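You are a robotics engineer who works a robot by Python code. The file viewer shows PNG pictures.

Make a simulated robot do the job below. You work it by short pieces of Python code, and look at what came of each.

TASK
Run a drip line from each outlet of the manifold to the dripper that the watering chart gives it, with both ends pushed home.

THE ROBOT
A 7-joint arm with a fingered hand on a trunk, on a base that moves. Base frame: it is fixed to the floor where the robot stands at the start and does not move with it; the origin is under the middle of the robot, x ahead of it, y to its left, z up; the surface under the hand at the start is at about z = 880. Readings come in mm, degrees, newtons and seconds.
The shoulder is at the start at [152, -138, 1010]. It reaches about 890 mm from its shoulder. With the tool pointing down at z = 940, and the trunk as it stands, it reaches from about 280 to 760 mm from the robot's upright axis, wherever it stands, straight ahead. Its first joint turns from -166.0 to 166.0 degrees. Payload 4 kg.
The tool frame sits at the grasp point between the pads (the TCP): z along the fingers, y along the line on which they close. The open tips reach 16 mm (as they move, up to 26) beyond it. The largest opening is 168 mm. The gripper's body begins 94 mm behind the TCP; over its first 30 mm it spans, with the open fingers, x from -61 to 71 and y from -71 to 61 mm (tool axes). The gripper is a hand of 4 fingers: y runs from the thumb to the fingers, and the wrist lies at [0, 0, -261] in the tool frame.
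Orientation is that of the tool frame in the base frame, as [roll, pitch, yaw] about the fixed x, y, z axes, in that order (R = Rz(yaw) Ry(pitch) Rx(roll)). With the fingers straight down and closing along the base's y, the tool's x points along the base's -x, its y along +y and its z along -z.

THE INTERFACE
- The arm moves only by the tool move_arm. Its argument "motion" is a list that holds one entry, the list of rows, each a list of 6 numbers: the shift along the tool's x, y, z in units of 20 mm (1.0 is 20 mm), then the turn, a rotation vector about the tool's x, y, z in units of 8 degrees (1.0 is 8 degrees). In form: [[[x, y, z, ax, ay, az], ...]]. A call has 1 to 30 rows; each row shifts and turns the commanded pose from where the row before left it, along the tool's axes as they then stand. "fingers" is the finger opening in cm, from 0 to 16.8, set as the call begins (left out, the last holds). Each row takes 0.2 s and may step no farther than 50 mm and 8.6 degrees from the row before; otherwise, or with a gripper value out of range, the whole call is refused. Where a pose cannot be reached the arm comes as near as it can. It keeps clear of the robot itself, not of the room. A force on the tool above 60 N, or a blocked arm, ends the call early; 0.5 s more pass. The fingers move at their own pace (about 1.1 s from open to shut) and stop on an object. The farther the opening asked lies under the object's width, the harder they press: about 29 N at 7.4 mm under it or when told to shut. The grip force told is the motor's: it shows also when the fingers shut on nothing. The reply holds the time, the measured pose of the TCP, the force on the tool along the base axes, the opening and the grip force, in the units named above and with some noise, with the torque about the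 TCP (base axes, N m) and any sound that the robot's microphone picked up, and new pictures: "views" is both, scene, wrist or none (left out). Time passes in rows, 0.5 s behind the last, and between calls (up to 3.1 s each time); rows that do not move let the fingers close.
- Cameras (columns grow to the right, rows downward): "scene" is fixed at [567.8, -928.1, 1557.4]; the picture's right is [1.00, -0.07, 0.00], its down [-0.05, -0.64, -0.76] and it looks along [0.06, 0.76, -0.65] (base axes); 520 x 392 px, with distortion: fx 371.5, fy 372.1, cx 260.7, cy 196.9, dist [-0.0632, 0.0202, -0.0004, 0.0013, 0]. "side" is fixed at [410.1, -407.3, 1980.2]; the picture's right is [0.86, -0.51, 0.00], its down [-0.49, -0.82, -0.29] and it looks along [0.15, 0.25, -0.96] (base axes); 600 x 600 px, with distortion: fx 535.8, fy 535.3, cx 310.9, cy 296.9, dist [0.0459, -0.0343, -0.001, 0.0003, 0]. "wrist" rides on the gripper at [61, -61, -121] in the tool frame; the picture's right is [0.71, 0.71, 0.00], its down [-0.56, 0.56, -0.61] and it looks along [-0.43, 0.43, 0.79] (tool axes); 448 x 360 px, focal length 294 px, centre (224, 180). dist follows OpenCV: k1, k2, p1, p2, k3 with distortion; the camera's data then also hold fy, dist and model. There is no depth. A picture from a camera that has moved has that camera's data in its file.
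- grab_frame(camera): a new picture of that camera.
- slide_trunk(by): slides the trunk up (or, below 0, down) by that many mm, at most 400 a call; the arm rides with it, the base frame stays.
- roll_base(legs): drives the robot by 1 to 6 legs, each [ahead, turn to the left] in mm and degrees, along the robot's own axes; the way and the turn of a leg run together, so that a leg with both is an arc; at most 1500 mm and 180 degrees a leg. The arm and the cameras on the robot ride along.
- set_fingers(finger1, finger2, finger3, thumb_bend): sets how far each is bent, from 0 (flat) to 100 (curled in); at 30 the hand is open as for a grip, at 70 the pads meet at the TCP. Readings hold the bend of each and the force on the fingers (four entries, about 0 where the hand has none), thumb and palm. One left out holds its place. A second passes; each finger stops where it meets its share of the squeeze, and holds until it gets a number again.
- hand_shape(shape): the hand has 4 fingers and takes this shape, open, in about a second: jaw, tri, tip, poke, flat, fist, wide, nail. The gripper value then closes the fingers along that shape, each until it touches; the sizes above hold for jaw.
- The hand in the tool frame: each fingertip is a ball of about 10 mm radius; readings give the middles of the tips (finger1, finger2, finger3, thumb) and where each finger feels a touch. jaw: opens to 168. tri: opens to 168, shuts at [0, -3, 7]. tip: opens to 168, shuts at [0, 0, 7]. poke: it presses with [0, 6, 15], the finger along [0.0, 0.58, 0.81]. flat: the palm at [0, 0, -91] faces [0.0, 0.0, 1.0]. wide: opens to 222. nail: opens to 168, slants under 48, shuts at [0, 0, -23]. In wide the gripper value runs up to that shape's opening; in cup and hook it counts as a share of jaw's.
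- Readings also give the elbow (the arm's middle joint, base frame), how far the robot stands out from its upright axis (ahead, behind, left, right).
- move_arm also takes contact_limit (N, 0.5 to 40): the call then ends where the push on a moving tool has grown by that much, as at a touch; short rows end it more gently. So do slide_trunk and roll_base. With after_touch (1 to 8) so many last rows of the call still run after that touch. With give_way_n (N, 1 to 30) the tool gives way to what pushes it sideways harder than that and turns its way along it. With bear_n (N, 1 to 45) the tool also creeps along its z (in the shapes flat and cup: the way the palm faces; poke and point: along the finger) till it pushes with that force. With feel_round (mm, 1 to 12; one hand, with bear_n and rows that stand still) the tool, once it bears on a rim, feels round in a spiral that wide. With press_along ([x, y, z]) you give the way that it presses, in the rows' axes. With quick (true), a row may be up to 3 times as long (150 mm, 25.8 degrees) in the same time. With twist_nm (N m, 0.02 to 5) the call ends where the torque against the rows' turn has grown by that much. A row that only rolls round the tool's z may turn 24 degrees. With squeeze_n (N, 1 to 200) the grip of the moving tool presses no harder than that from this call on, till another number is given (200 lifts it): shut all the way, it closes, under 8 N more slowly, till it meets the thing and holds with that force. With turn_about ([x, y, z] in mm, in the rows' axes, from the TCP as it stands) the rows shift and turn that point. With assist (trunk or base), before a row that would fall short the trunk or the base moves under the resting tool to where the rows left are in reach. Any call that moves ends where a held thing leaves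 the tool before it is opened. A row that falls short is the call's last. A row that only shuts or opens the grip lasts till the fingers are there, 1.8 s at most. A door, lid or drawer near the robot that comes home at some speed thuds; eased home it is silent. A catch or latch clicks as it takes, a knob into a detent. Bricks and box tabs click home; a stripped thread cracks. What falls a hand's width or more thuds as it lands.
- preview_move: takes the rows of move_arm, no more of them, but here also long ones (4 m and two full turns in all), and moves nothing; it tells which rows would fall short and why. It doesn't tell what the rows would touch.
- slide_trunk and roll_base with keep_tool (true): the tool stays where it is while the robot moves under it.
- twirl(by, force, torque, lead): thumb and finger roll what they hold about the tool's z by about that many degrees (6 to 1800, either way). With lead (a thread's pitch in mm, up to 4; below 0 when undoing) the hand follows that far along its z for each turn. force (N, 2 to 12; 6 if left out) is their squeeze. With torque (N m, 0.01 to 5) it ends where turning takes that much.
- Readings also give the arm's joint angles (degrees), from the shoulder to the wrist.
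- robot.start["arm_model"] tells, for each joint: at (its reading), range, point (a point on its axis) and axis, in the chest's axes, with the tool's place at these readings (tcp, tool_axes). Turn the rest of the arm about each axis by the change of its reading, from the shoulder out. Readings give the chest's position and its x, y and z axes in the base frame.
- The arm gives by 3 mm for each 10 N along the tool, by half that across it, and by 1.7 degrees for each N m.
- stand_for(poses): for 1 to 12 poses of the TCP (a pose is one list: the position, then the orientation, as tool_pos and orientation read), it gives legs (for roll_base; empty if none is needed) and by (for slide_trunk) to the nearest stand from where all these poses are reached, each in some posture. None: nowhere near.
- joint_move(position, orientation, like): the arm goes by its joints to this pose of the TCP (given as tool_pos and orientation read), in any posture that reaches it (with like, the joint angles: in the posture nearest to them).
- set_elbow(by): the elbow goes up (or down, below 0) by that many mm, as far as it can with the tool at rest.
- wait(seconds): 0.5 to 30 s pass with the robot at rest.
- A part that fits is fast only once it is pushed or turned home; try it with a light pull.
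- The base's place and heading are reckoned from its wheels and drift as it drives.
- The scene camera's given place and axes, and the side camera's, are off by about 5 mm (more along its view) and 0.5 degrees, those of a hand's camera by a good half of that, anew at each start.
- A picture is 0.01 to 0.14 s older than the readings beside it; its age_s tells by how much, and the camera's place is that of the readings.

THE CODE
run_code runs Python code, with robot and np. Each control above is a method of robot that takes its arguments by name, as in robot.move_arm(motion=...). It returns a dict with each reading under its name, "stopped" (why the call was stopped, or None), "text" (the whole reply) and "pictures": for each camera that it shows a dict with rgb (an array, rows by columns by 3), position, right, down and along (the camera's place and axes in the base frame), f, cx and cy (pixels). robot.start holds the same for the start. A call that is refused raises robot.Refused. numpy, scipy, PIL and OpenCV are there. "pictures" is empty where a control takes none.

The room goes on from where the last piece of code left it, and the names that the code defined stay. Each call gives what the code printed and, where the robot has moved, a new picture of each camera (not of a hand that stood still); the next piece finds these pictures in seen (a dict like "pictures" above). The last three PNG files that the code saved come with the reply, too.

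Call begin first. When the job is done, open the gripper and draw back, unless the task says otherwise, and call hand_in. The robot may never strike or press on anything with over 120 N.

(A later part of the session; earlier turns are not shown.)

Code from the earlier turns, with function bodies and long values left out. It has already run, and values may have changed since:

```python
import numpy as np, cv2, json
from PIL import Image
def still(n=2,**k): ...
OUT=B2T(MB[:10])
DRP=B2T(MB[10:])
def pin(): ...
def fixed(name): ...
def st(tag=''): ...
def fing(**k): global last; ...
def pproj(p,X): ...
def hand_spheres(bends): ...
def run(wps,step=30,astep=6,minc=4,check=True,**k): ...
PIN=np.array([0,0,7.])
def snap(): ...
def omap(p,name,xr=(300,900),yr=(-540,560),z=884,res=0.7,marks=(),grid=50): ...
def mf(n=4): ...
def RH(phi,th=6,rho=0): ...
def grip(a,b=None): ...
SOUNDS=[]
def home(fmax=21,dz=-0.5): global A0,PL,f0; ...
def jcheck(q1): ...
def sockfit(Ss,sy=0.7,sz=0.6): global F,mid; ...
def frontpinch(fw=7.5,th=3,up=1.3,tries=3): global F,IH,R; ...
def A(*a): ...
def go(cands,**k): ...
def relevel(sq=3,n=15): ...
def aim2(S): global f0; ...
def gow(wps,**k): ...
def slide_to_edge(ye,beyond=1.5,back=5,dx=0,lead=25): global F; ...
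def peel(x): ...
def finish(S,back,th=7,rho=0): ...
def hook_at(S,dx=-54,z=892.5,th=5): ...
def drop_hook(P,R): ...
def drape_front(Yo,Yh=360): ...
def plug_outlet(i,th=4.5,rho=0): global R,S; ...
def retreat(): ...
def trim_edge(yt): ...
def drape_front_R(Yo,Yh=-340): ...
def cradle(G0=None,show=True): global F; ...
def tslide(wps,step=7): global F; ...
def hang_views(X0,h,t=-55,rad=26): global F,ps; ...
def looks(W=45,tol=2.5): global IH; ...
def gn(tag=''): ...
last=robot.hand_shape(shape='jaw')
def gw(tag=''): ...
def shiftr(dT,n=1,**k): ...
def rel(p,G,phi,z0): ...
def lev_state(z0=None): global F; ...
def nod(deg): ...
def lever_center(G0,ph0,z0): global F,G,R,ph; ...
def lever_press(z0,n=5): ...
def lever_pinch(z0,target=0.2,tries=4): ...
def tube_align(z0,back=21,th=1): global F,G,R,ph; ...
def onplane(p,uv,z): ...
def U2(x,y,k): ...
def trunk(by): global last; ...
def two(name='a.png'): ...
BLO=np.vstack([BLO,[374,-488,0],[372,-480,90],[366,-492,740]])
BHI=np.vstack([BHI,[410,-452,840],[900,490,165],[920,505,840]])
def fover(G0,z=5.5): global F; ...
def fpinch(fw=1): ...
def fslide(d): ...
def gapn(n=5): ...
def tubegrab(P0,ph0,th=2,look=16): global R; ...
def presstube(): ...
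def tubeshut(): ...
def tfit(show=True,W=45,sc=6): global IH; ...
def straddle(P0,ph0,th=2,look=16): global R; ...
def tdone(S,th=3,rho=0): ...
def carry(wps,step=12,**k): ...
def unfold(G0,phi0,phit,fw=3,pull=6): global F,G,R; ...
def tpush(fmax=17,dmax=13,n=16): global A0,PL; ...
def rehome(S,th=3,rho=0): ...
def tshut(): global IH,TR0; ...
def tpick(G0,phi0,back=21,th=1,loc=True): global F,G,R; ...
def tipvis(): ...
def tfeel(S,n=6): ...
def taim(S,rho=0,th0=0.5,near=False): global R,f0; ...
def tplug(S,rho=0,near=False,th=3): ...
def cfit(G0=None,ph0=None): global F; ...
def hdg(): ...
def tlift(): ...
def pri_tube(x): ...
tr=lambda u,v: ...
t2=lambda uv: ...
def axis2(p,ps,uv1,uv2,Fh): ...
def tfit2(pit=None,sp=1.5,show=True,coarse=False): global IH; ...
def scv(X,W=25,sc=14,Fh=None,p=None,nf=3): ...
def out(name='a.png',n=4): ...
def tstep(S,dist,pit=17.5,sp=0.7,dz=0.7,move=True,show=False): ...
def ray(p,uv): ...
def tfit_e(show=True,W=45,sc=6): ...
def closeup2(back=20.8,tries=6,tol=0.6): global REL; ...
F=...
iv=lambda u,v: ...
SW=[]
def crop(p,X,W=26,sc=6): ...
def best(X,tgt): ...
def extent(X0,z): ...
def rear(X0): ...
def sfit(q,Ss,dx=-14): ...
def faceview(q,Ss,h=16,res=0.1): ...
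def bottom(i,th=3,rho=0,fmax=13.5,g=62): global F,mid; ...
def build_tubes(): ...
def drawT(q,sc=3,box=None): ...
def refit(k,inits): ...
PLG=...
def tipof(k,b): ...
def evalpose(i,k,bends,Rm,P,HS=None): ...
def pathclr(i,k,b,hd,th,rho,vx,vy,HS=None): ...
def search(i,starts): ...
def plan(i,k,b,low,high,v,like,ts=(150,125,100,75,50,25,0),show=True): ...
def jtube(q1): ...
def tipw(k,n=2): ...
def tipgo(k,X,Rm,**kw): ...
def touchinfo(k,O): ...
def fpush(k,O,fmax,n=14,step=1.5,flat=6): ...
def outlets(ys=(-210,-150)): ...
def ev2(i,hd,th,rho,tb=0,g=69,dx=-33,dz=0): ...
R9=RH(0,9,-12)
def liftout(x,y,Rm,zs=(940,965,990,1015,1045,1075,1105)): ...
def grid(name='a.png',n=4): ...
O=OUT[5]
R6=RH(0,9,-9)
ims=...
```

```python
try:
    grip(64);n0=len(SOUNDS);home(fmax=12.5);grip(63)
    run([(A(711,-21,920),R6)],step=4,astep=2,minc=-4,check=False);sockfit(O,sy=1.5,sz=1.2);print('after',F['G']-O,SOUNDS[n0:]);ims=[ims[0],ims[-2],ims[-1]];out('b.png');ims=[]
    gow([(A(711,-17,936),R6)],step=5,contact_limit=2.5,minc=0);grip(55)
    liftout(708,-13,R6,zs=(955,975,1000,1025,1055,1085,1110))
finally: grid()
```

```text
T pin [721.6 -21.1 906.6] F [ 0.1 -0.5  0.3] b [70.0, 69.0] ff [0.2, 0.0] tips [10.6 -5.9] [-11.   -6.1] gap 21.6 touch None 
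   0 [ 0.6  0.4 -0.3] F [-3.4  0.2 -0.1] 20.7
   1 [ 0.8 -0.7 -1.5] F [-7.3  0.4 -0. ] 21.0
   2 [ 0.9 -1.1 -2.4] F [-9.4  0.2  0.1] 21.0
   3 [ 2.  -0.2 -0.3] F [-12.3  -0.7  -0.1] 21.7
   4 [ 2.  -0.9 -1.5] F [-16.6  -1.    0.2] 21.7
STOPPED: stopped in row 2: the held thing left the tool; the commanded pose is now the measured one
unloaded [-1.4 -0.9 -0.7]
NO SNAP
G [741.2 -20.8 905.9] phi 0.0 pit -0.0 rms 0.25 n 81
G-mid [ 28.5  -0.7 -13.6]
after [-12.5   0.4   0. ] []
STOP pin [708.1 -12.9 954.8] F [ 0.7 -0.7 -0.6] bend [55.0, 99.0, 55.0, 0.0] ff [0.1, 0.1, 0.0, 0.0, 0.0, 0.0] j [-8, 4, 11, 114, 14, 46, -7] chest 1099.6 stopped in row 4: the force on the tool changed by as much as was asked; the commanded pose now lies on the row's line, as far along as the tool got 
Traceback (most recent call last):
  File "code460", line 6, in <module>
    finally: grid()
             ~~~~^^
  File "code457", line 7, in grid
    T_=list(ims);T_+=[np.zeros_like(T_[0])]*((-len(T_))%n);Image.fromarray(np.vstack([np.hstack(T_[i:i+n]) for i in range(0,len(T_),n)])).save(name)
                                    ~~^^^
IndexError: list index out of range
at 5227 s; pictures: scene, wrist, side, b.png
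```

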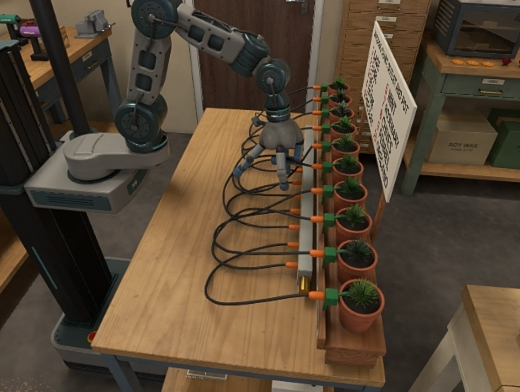

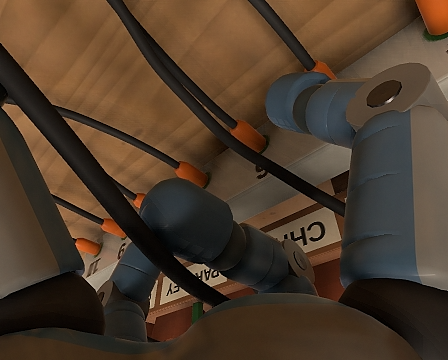

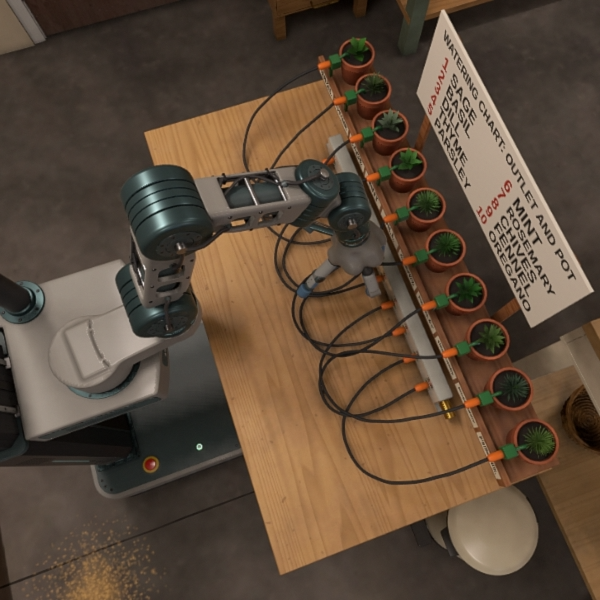

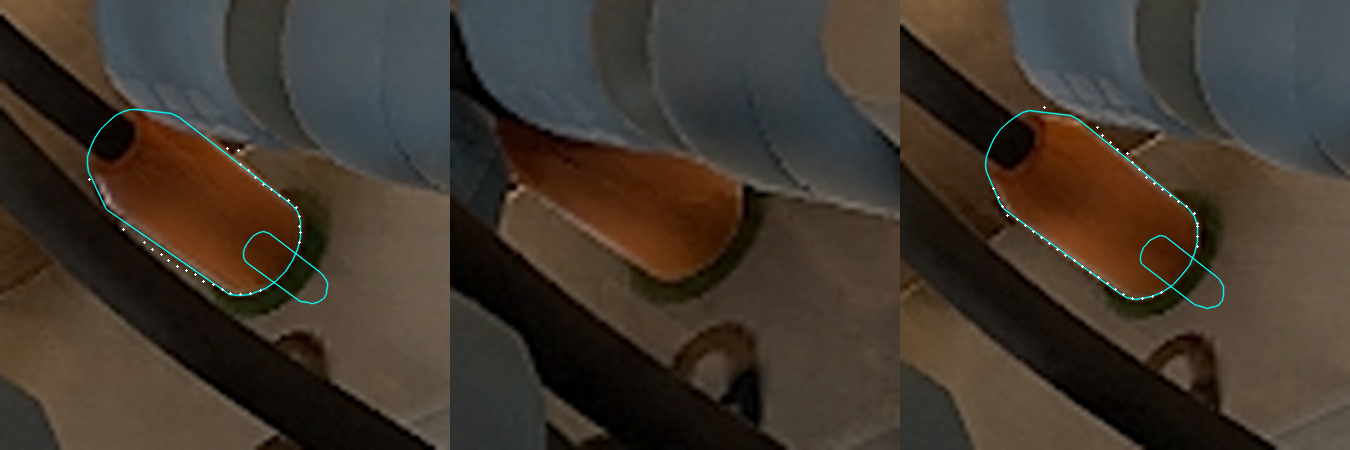

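```python
def rigid(bends,pinT,Rm):
    S_,names=hand_spheres(bends);C_=(S_[:,:3]-PIN)@Rm.T+pinT;rad=S_[:,3]
    dd=np.maximum(BLO[None]-C_[:,None],C_[:,None]-BHI[None]);D=np.linalg.norm(np.maximum(dd,0),axis=2)+np.minimum(dd.max(2),0)-rad[:,None];Dp=np.linalg.norm(C_[:,None]-PLG[None],axis=2)-rad[:,None]-7.5
    return round(D.min()),round(Dp.min())
for b in (100,90,80,70): print(b,rigid([55,b,55,0],A(708,-13,955),R6),rigid([55,b,55,0],A(696,-13,955),R6))
ims=[]
try:
    assert min(rigid([55,72,55,0],A(696,-13,955),R6))>6
    gow([(A(696,-13,953),R6)],step=4,contact_limit=2.5,minc=3);print(mf(2));ims.append(snap()['rgb'])
    for b in (90,82,74): fing(finger2=b);print(b,last['bend'],mf(2),last['finger forces']);ims.append(snap()['rgb'])
finally: grid();ims=[];scv(O+[-40,0,70],W=70,sc=8);out('b.png',1)
```

```text
100 (36, 32) (48, 39)
90 (36, 32) (48, 39)
80 (36, 30) (48, 39)
70 (30, 28) (41, 37)
STOP pin [700.6 -13.9 954.5] F [ 1.1 -0.4 -0.7] bend [55.0, 99.0, 55.0, 0.0] ff [0.0, 0.0, 0.0, 0.0, 0.1, 0.0] j [-8, 4, 9, 116, 14, 45, -7] chest 1099.6 stopped in row 4: the force on the tool changed by as much as was asked; the commanded pose now lies on the row's line, as far along as the tool got 
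Traceback (most recent call last):
  File "code461", line 11, in <module>
    finally: grid();ims=[];scv(O+[-40,0,70],W=70,sc=8);out('b.png',1)
             ~~~~^^
  File "code457", line 7, in grid
    T_=list(ims);T_+=[np.zeros_like(T_[0])]*((-len(T_))%n);Image.fromarray(np.vstack([np.hstack(T_[i:i+n]) for i in range(0,len(T_),n)])).save(name)
                                    ~~^^^
IndexError: list index out of range
at 5228 s; pictures: scene, wrist, side
```

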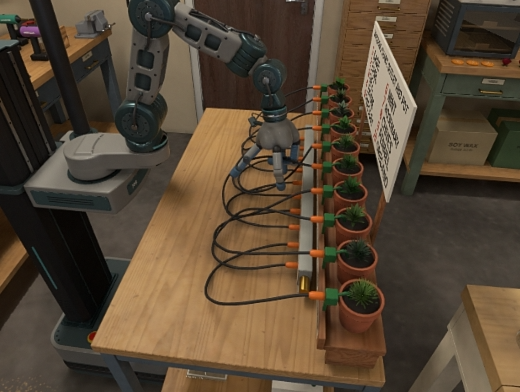

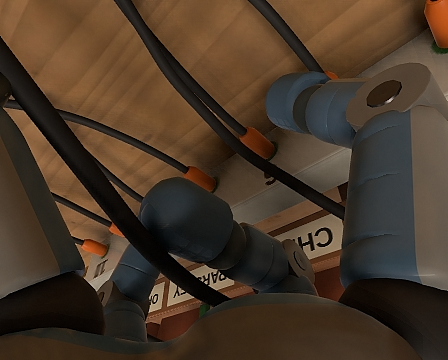

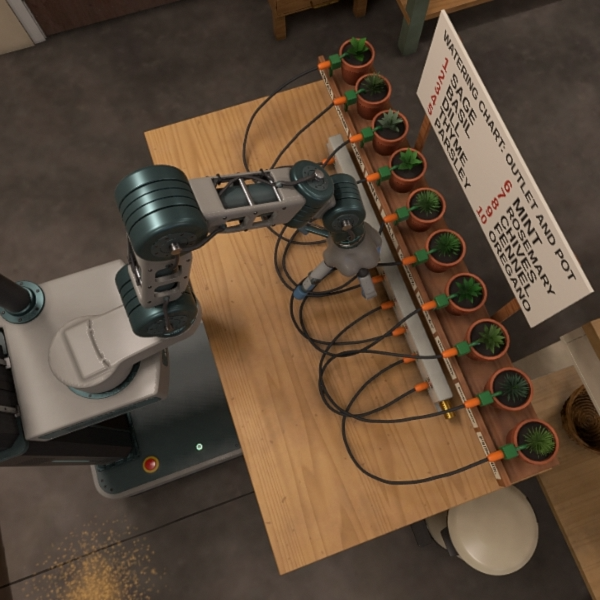

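```python
ims=[]
for b in (90,82,74): fing(finger2=b);print(b,last['bend'],mf(2),last['finger forces']);ims.append(snap()['rgb'])
grid(n=3);ims=[];scv(O+[-40,0,70],W=70,sc=8);out('b.png',1)
```

```text
90 [55.0, 90.0, 55.0, 0.0] [ 0.1 -0.3  0.2] [0.0, 0.0, 0.1, 0.0, 0.0, 0.1]
82 [55.0, 83.0, 55.0, 0.0] [-0.1 -0.3 -0.4] [0.0, 0.0, 0.0, 0.0, 0.0, 0.0]
74 [55.0, 75.0, 55.0, 0.0] [ 0.  -0.3 -0.6] [0.1, 0.0, 0.0, 0.0, 0.1, 0.0]
at 5234 s; pictures: scene, wrist, side, a.png, b.png
```

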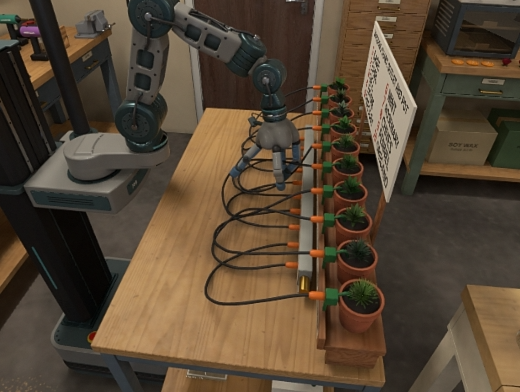

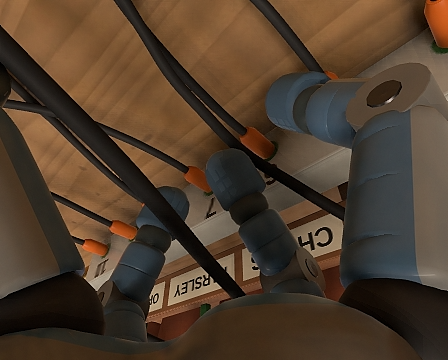

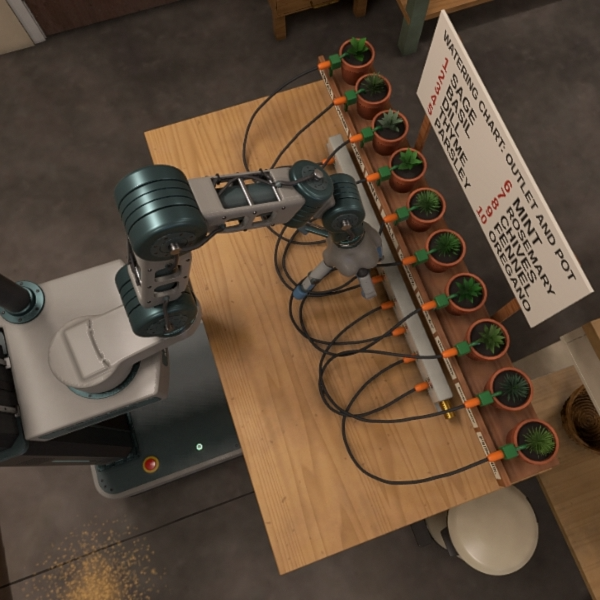

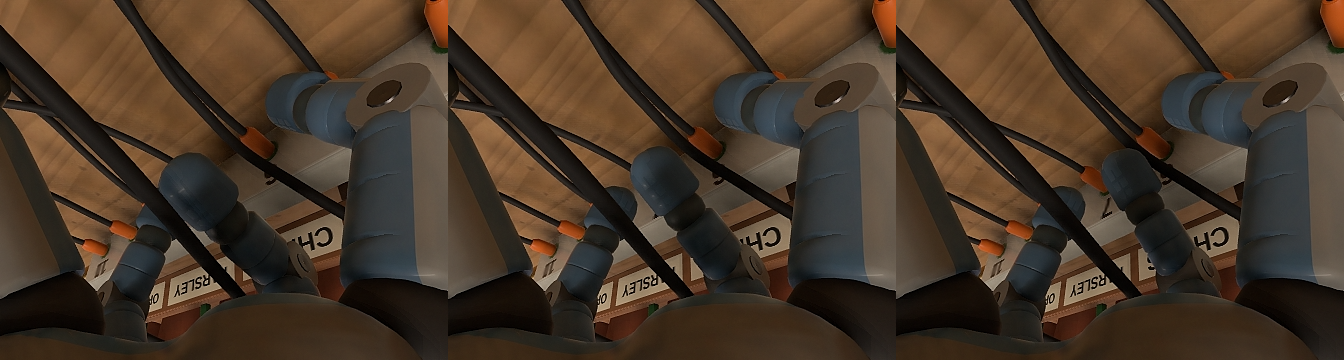

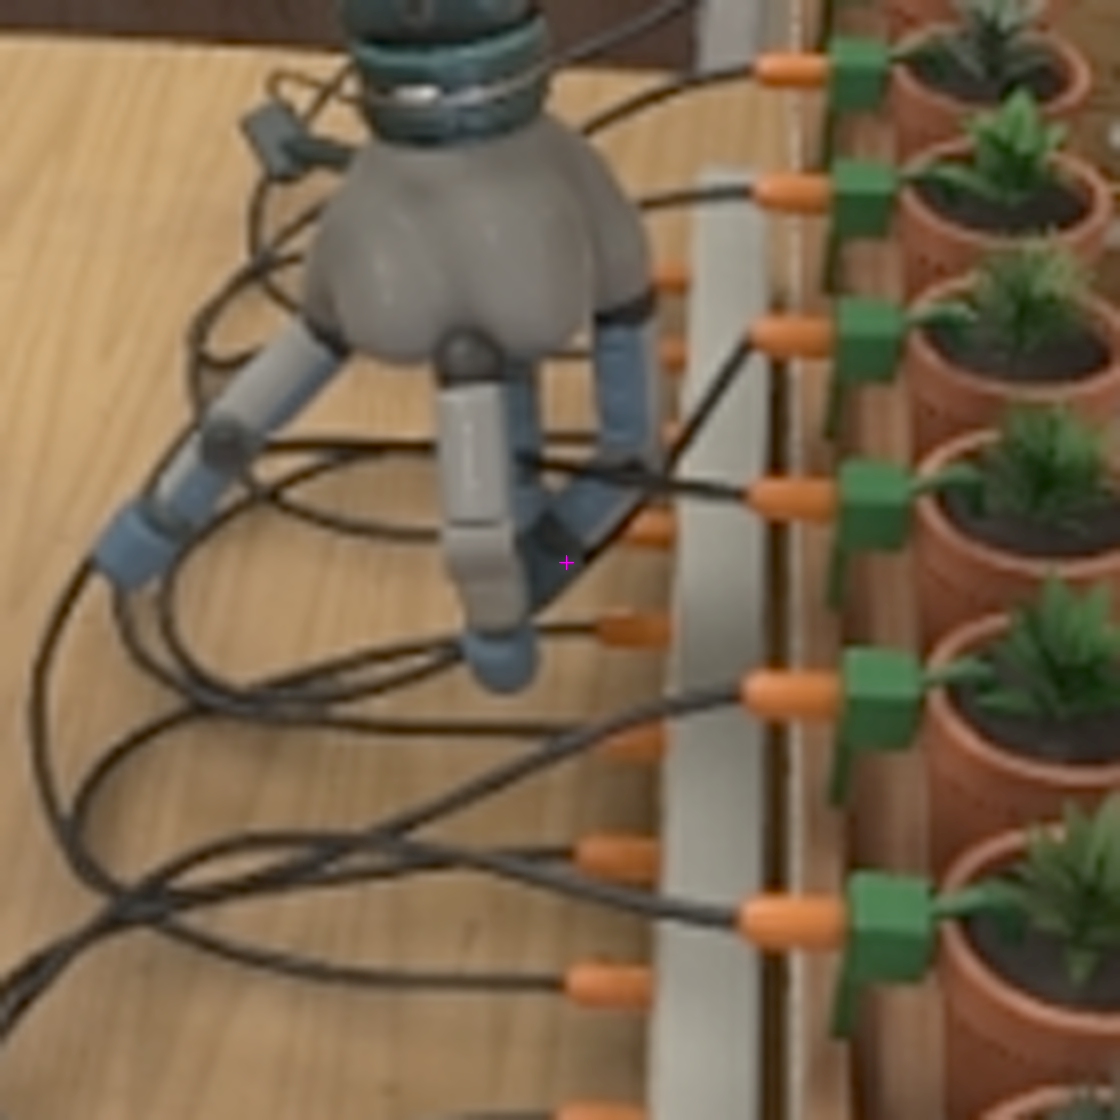

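```python
ims=[]
try:
    print([rigid([55,64,55,0],A(700,-14,z),R6) for z in (955,975,1000,1025)])
    fing(finger2=64);liftout(700,-14,R6,zs=(972,990,1010,1030,1055,1085,1115))
finally:
    if ims: grid()
```

```text
[(27, 26), (41, 27), (46, 35), (57, 42)]
[700. -14. 970.] [ 0.1 -0.3 -0.4]
[699. -13. 990.] [-0.1 -0.3 -0.3]
[ 701.  -14. 1011.] [ 0.1  0.1 -0. ]
[ 699.  -12. 1030.] [ 0.  -0.4 -0.1]
[ 699.  -14. 1055.] [0.5 0.1 0.2]
[ 700.  -14. 1083.] [-0.1  0.1  0.1]
[ 700.  -16. 1116.] [-0.1 -0.3  0.2]
at 5251 s; pictures: scene, wrist, side, a.png
```

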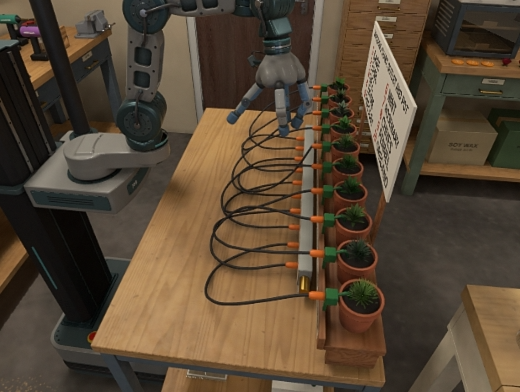

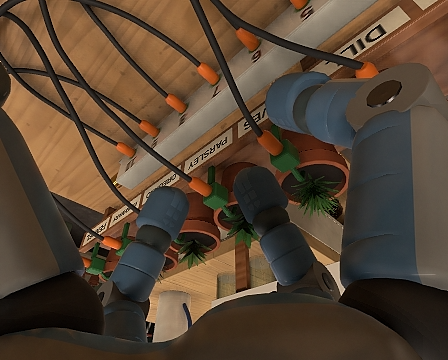

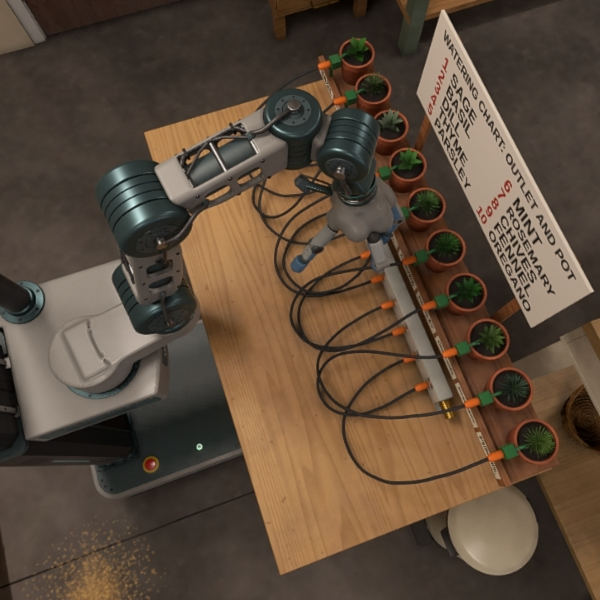

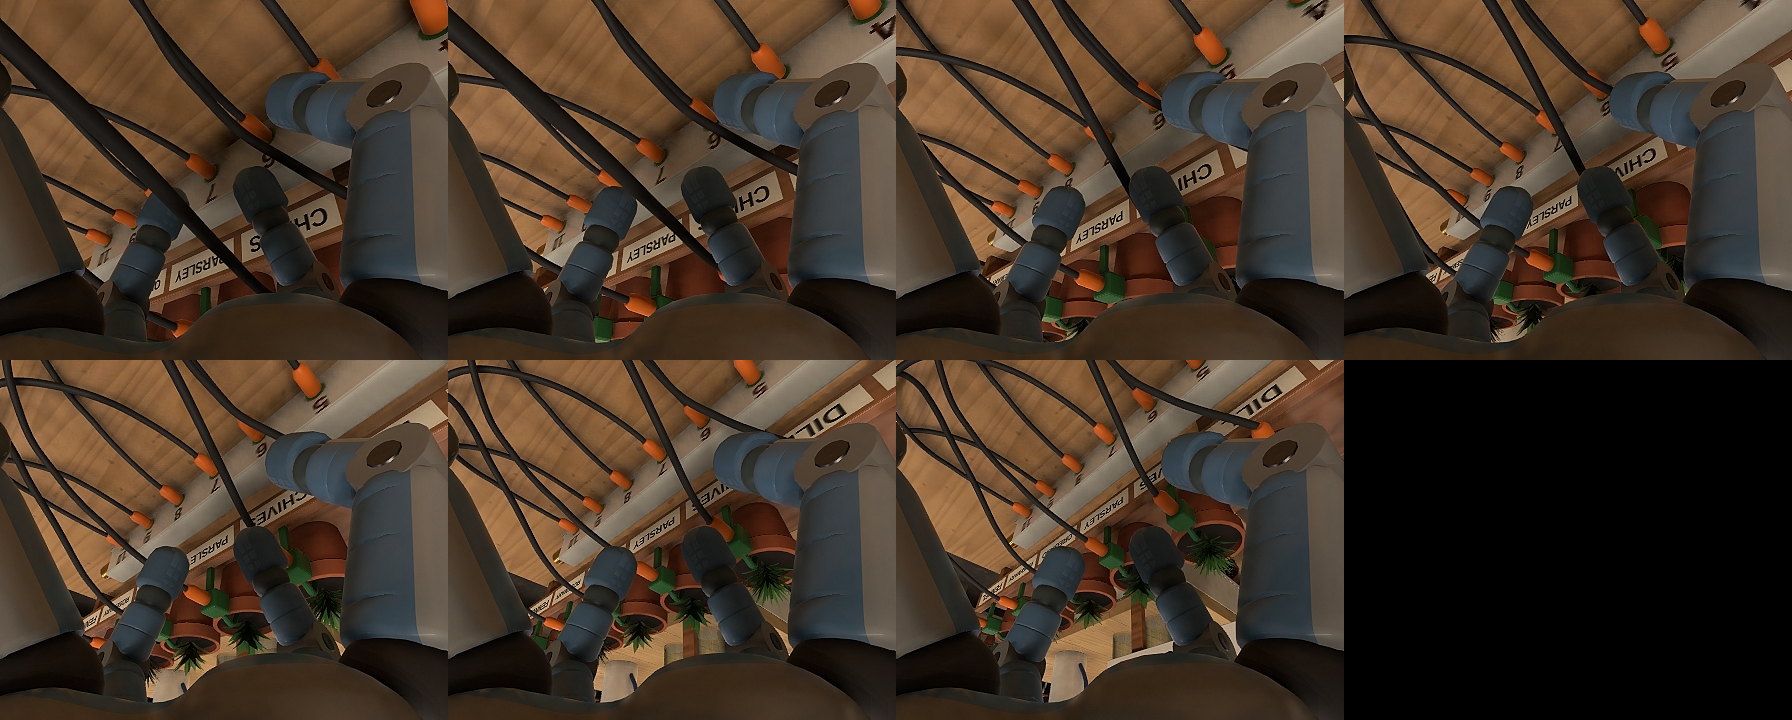

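```python
fing(finger2=100);grip(45);robot.wait(seconds=1);SW0=SW;SW=[]
go([(A(700,-200,1120),RH(0,8,0)),(A(690,-330,1115),RH(0,12,-10))],step=25)
for y in (-400,-305,-210,-115,-20,75,170,265,350,430):
    R_=RH(0,14 if y>400 else (12 if abs(y)>250 else 8),-12 if y<-350 else (22 if y>400 else (10 if y>300 else 0)))
    try: go([(A(715,y,1113),R_)],step=20)
    except Exception as e: print(y,str(e)[:80]);continue
    SW.append(snap())
T1=[];T2=[]
for i in range(10):
    Ss=DRP[i]+[3,-0.6,-1.6];q=best(Ss+[-9,0,0],A(250,130));im=faceview(q,Ss);im=(255*np.clip(im/160.,0,1)**0.75).astype(np.uint8);cv2.putText(im,'d%d'%(i+1),(15,22),0,0.7,(0,255,255),2);T1.append(im)
    X=OUT[i]+[-6,0,0];im=crop(best(X,A(215,60)),X,W=21,sc=8);T2.append(im if im is not None else np.zeros((336,336,3),np.uint8));cv2.putText(T2[-1],'o%d'%(i+1),(5,22),0,0.8,(0,255,255),2)
Image.fromarray(np.vstack([np.hstack(T1[:5]),np.hstack(T1[5:])])).save('a.png');Image.fromarray(np.vstack([np.hstack(T2[:5]),np.hstack(T2[5:])])).save('b.png')
for k,q in enumerate(SW):
    row=[]
    for i in range(10):
        c=pproj(q,OUT[i]+[-14,0,0])
        if 20<c[0]<290 and 16<c[1]<165:
            try: Fq=sfit(q,OUT[i])
            except Exception as e: Fq=None
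            if Fq and Fq['n']>40: row.append('o%d %.1f'%(i+1,Fq['G'][0]-OUT[i][0]))
    print(k,' | '.join(row))
```

```text
0 
1 
2 o9 -11.3 | o10 -11.4
3 o7 -12.9 | o8 -12.6 | o9 -12.3 | o10 -13.5
4 o6 -12.5 | o7 -12.7 | o8 -12.3 | o9 -14.3
5 o4 -10.3 | o5 -10.5 | o8 -10.3
6 o3 -11.5 | o4 -11.4 | o5 -12.0 | o6 -11.1
7 o1 -11.7 | o2 -11.4 | o3 -11.3 | o4 -11.5 | o5 -11.3
8 o1 -12.4 | o2 -12.1
9
at 5276 s; pictures: scene, wrist, side, a.png, b.png
```

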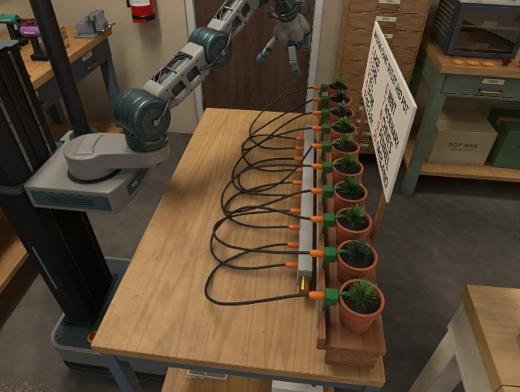

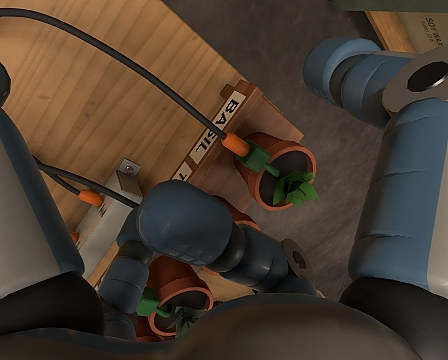

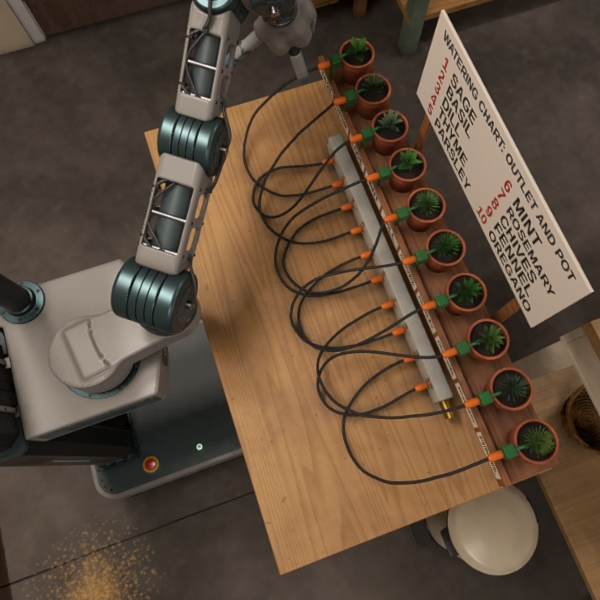

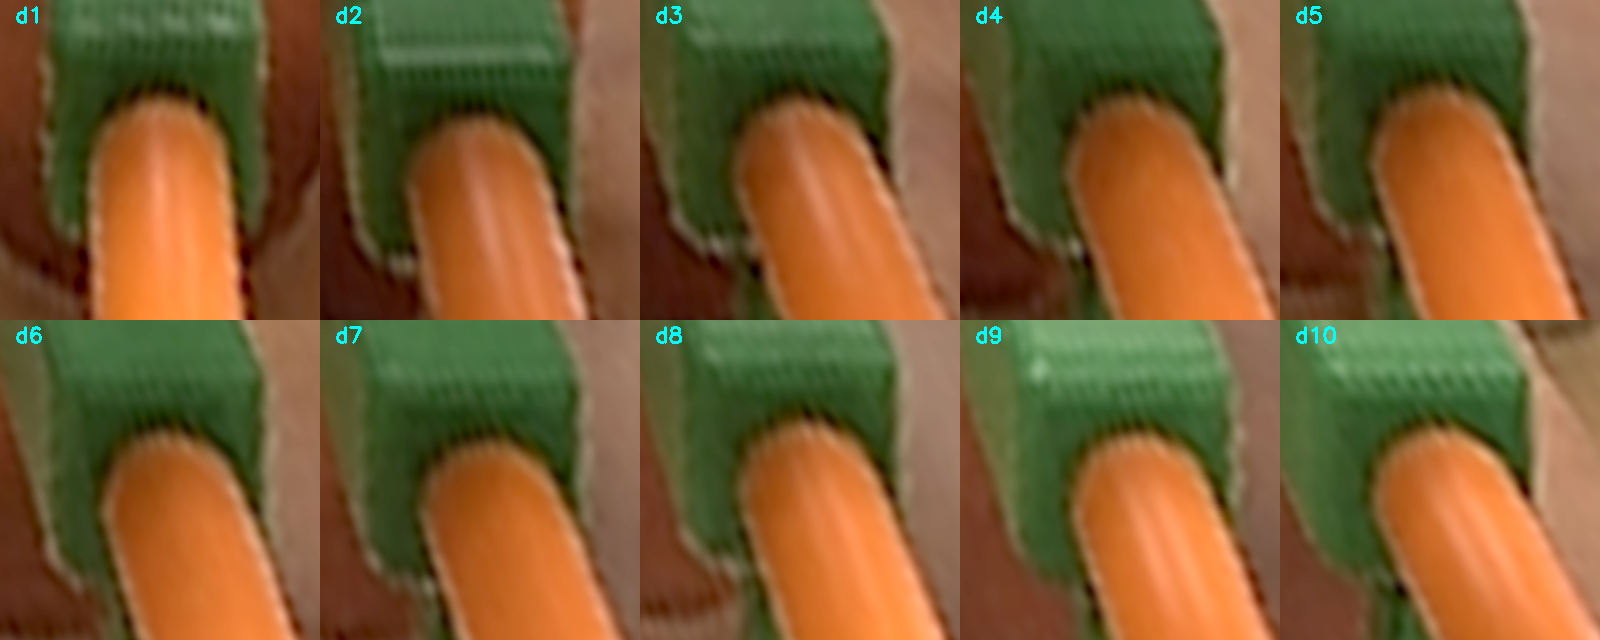

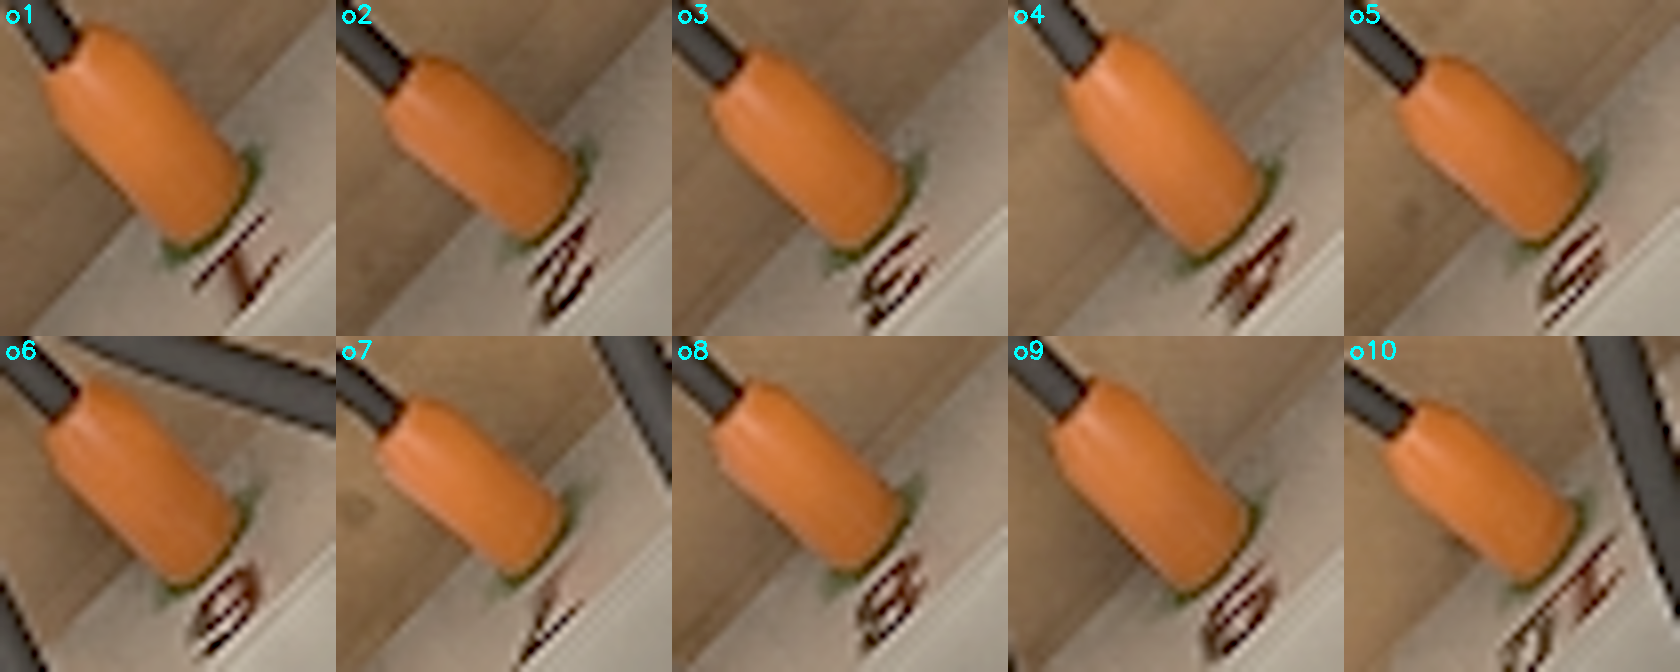

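```python
go([(A(660,400,1145),RH(10,10,10)),(A(500,380,1170),RH(40,4,0))],step=20)
last=robot.hand_shape(shape='jaw');robot.wait(seconds=3);still(1);st();print(last['gripper_width'],last['shape'],SOUNDS[-3:])
ps=fixed('side');omap(ps,'a.png',(470,900),(-480,560),z=930,res=0.55)
sc_im=fixed('scene')['rgb']; Image.fromarray(cv2.resize(np.ascontiguousarray(sc_im[60:340,185:400]),None,fx=4,fy=4,interpolation=cv2.INTER_CUBIC)).save('b.png')
```

```text
pin [ 499.3  378.9 1168.4] F [-0.2 -0.5  0.6] bend [30.0, 30.0, 30.0, 30.0] ff [0.1, 0.0, 0.0, 0.1, 0.0, 0.0] j [-52, 6, 2, 80, -4, 94, 10] chest 1100.1  
167.8 jaw [(4431.6, 'heard: snap'), (4581.1, 'heard: snap'), (4710.2, 'heard: snap')]
at 5283 s; pictures: scene, wrist, side, a.png, b.png
```

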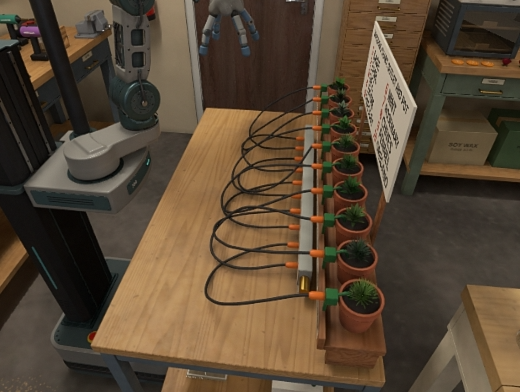

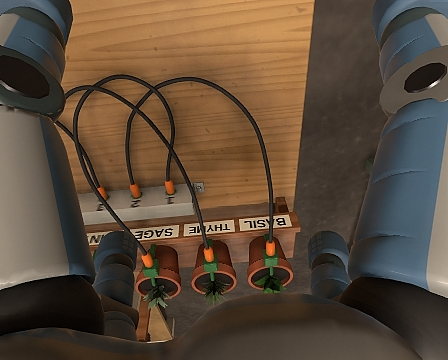

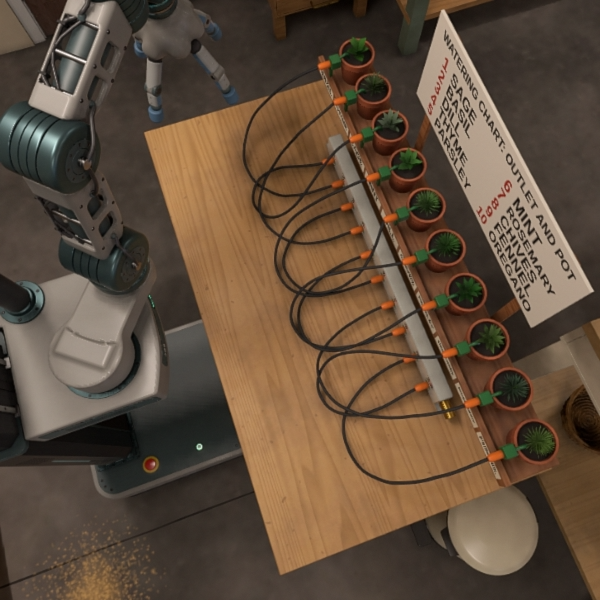

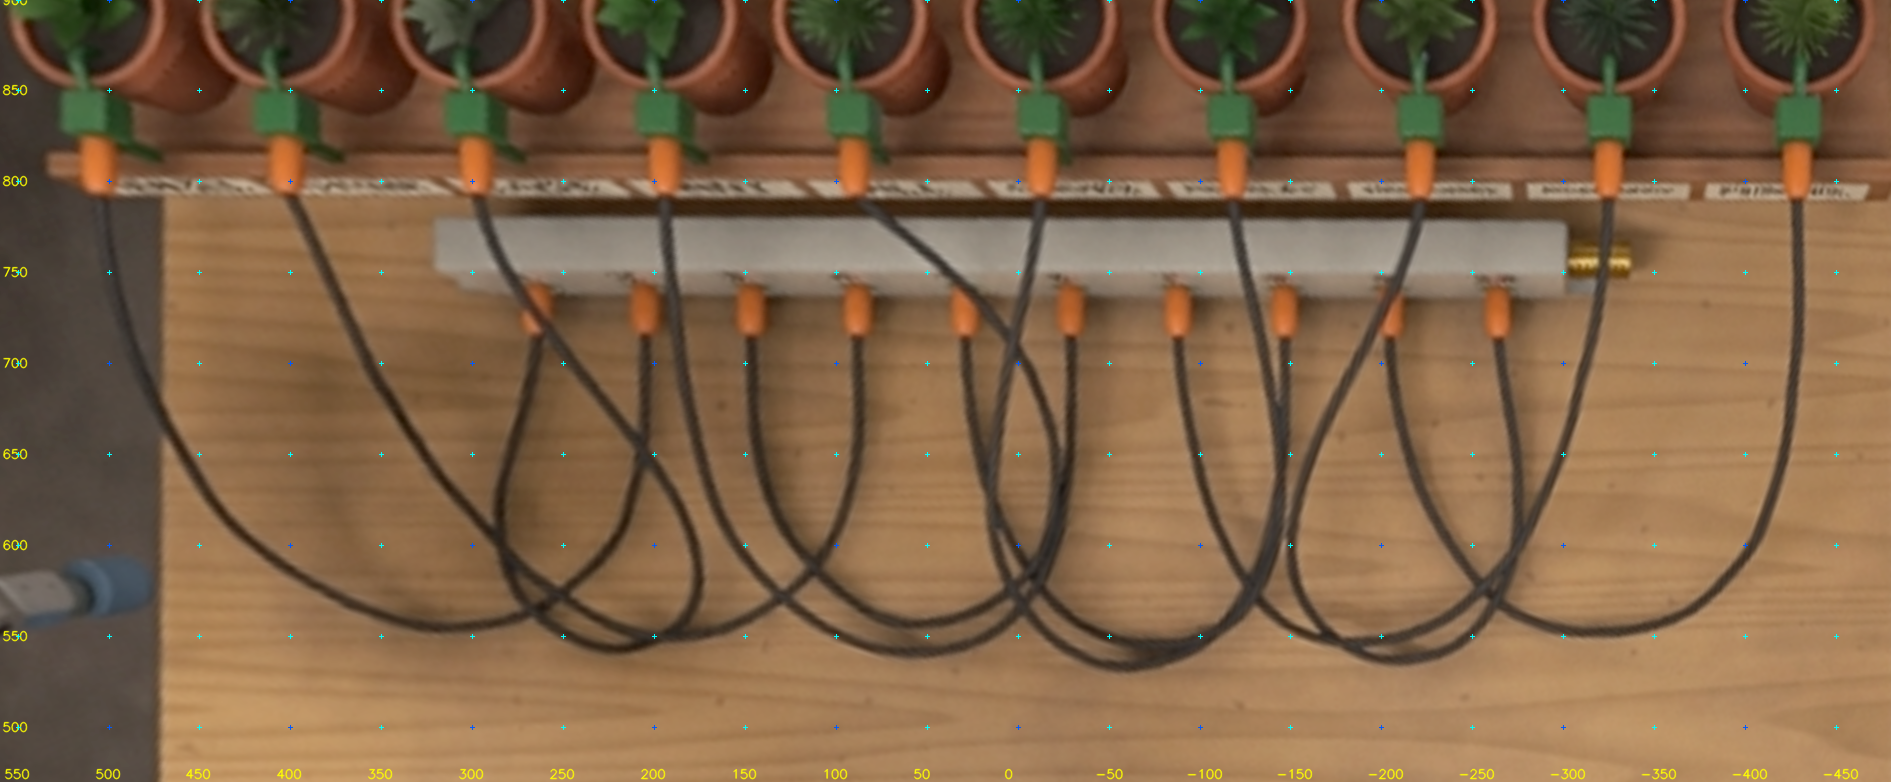

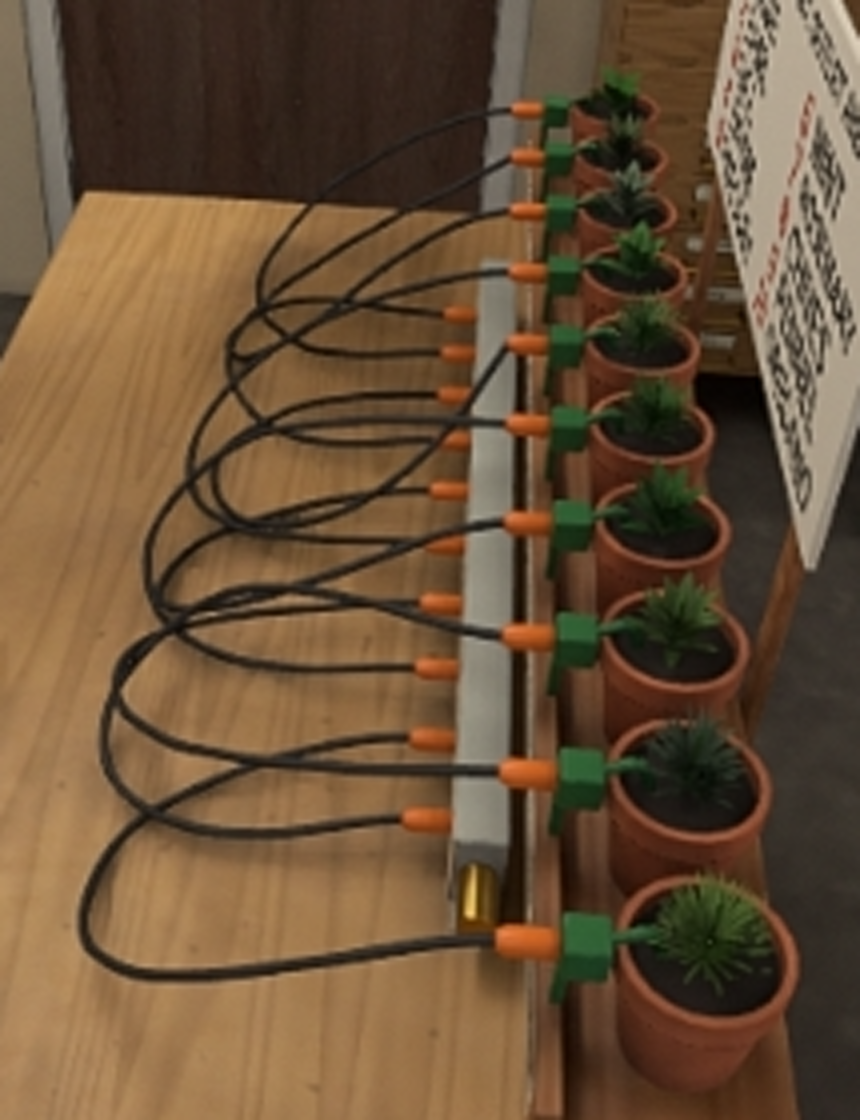

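Request:
hand_in()

```text
Handed in.
```

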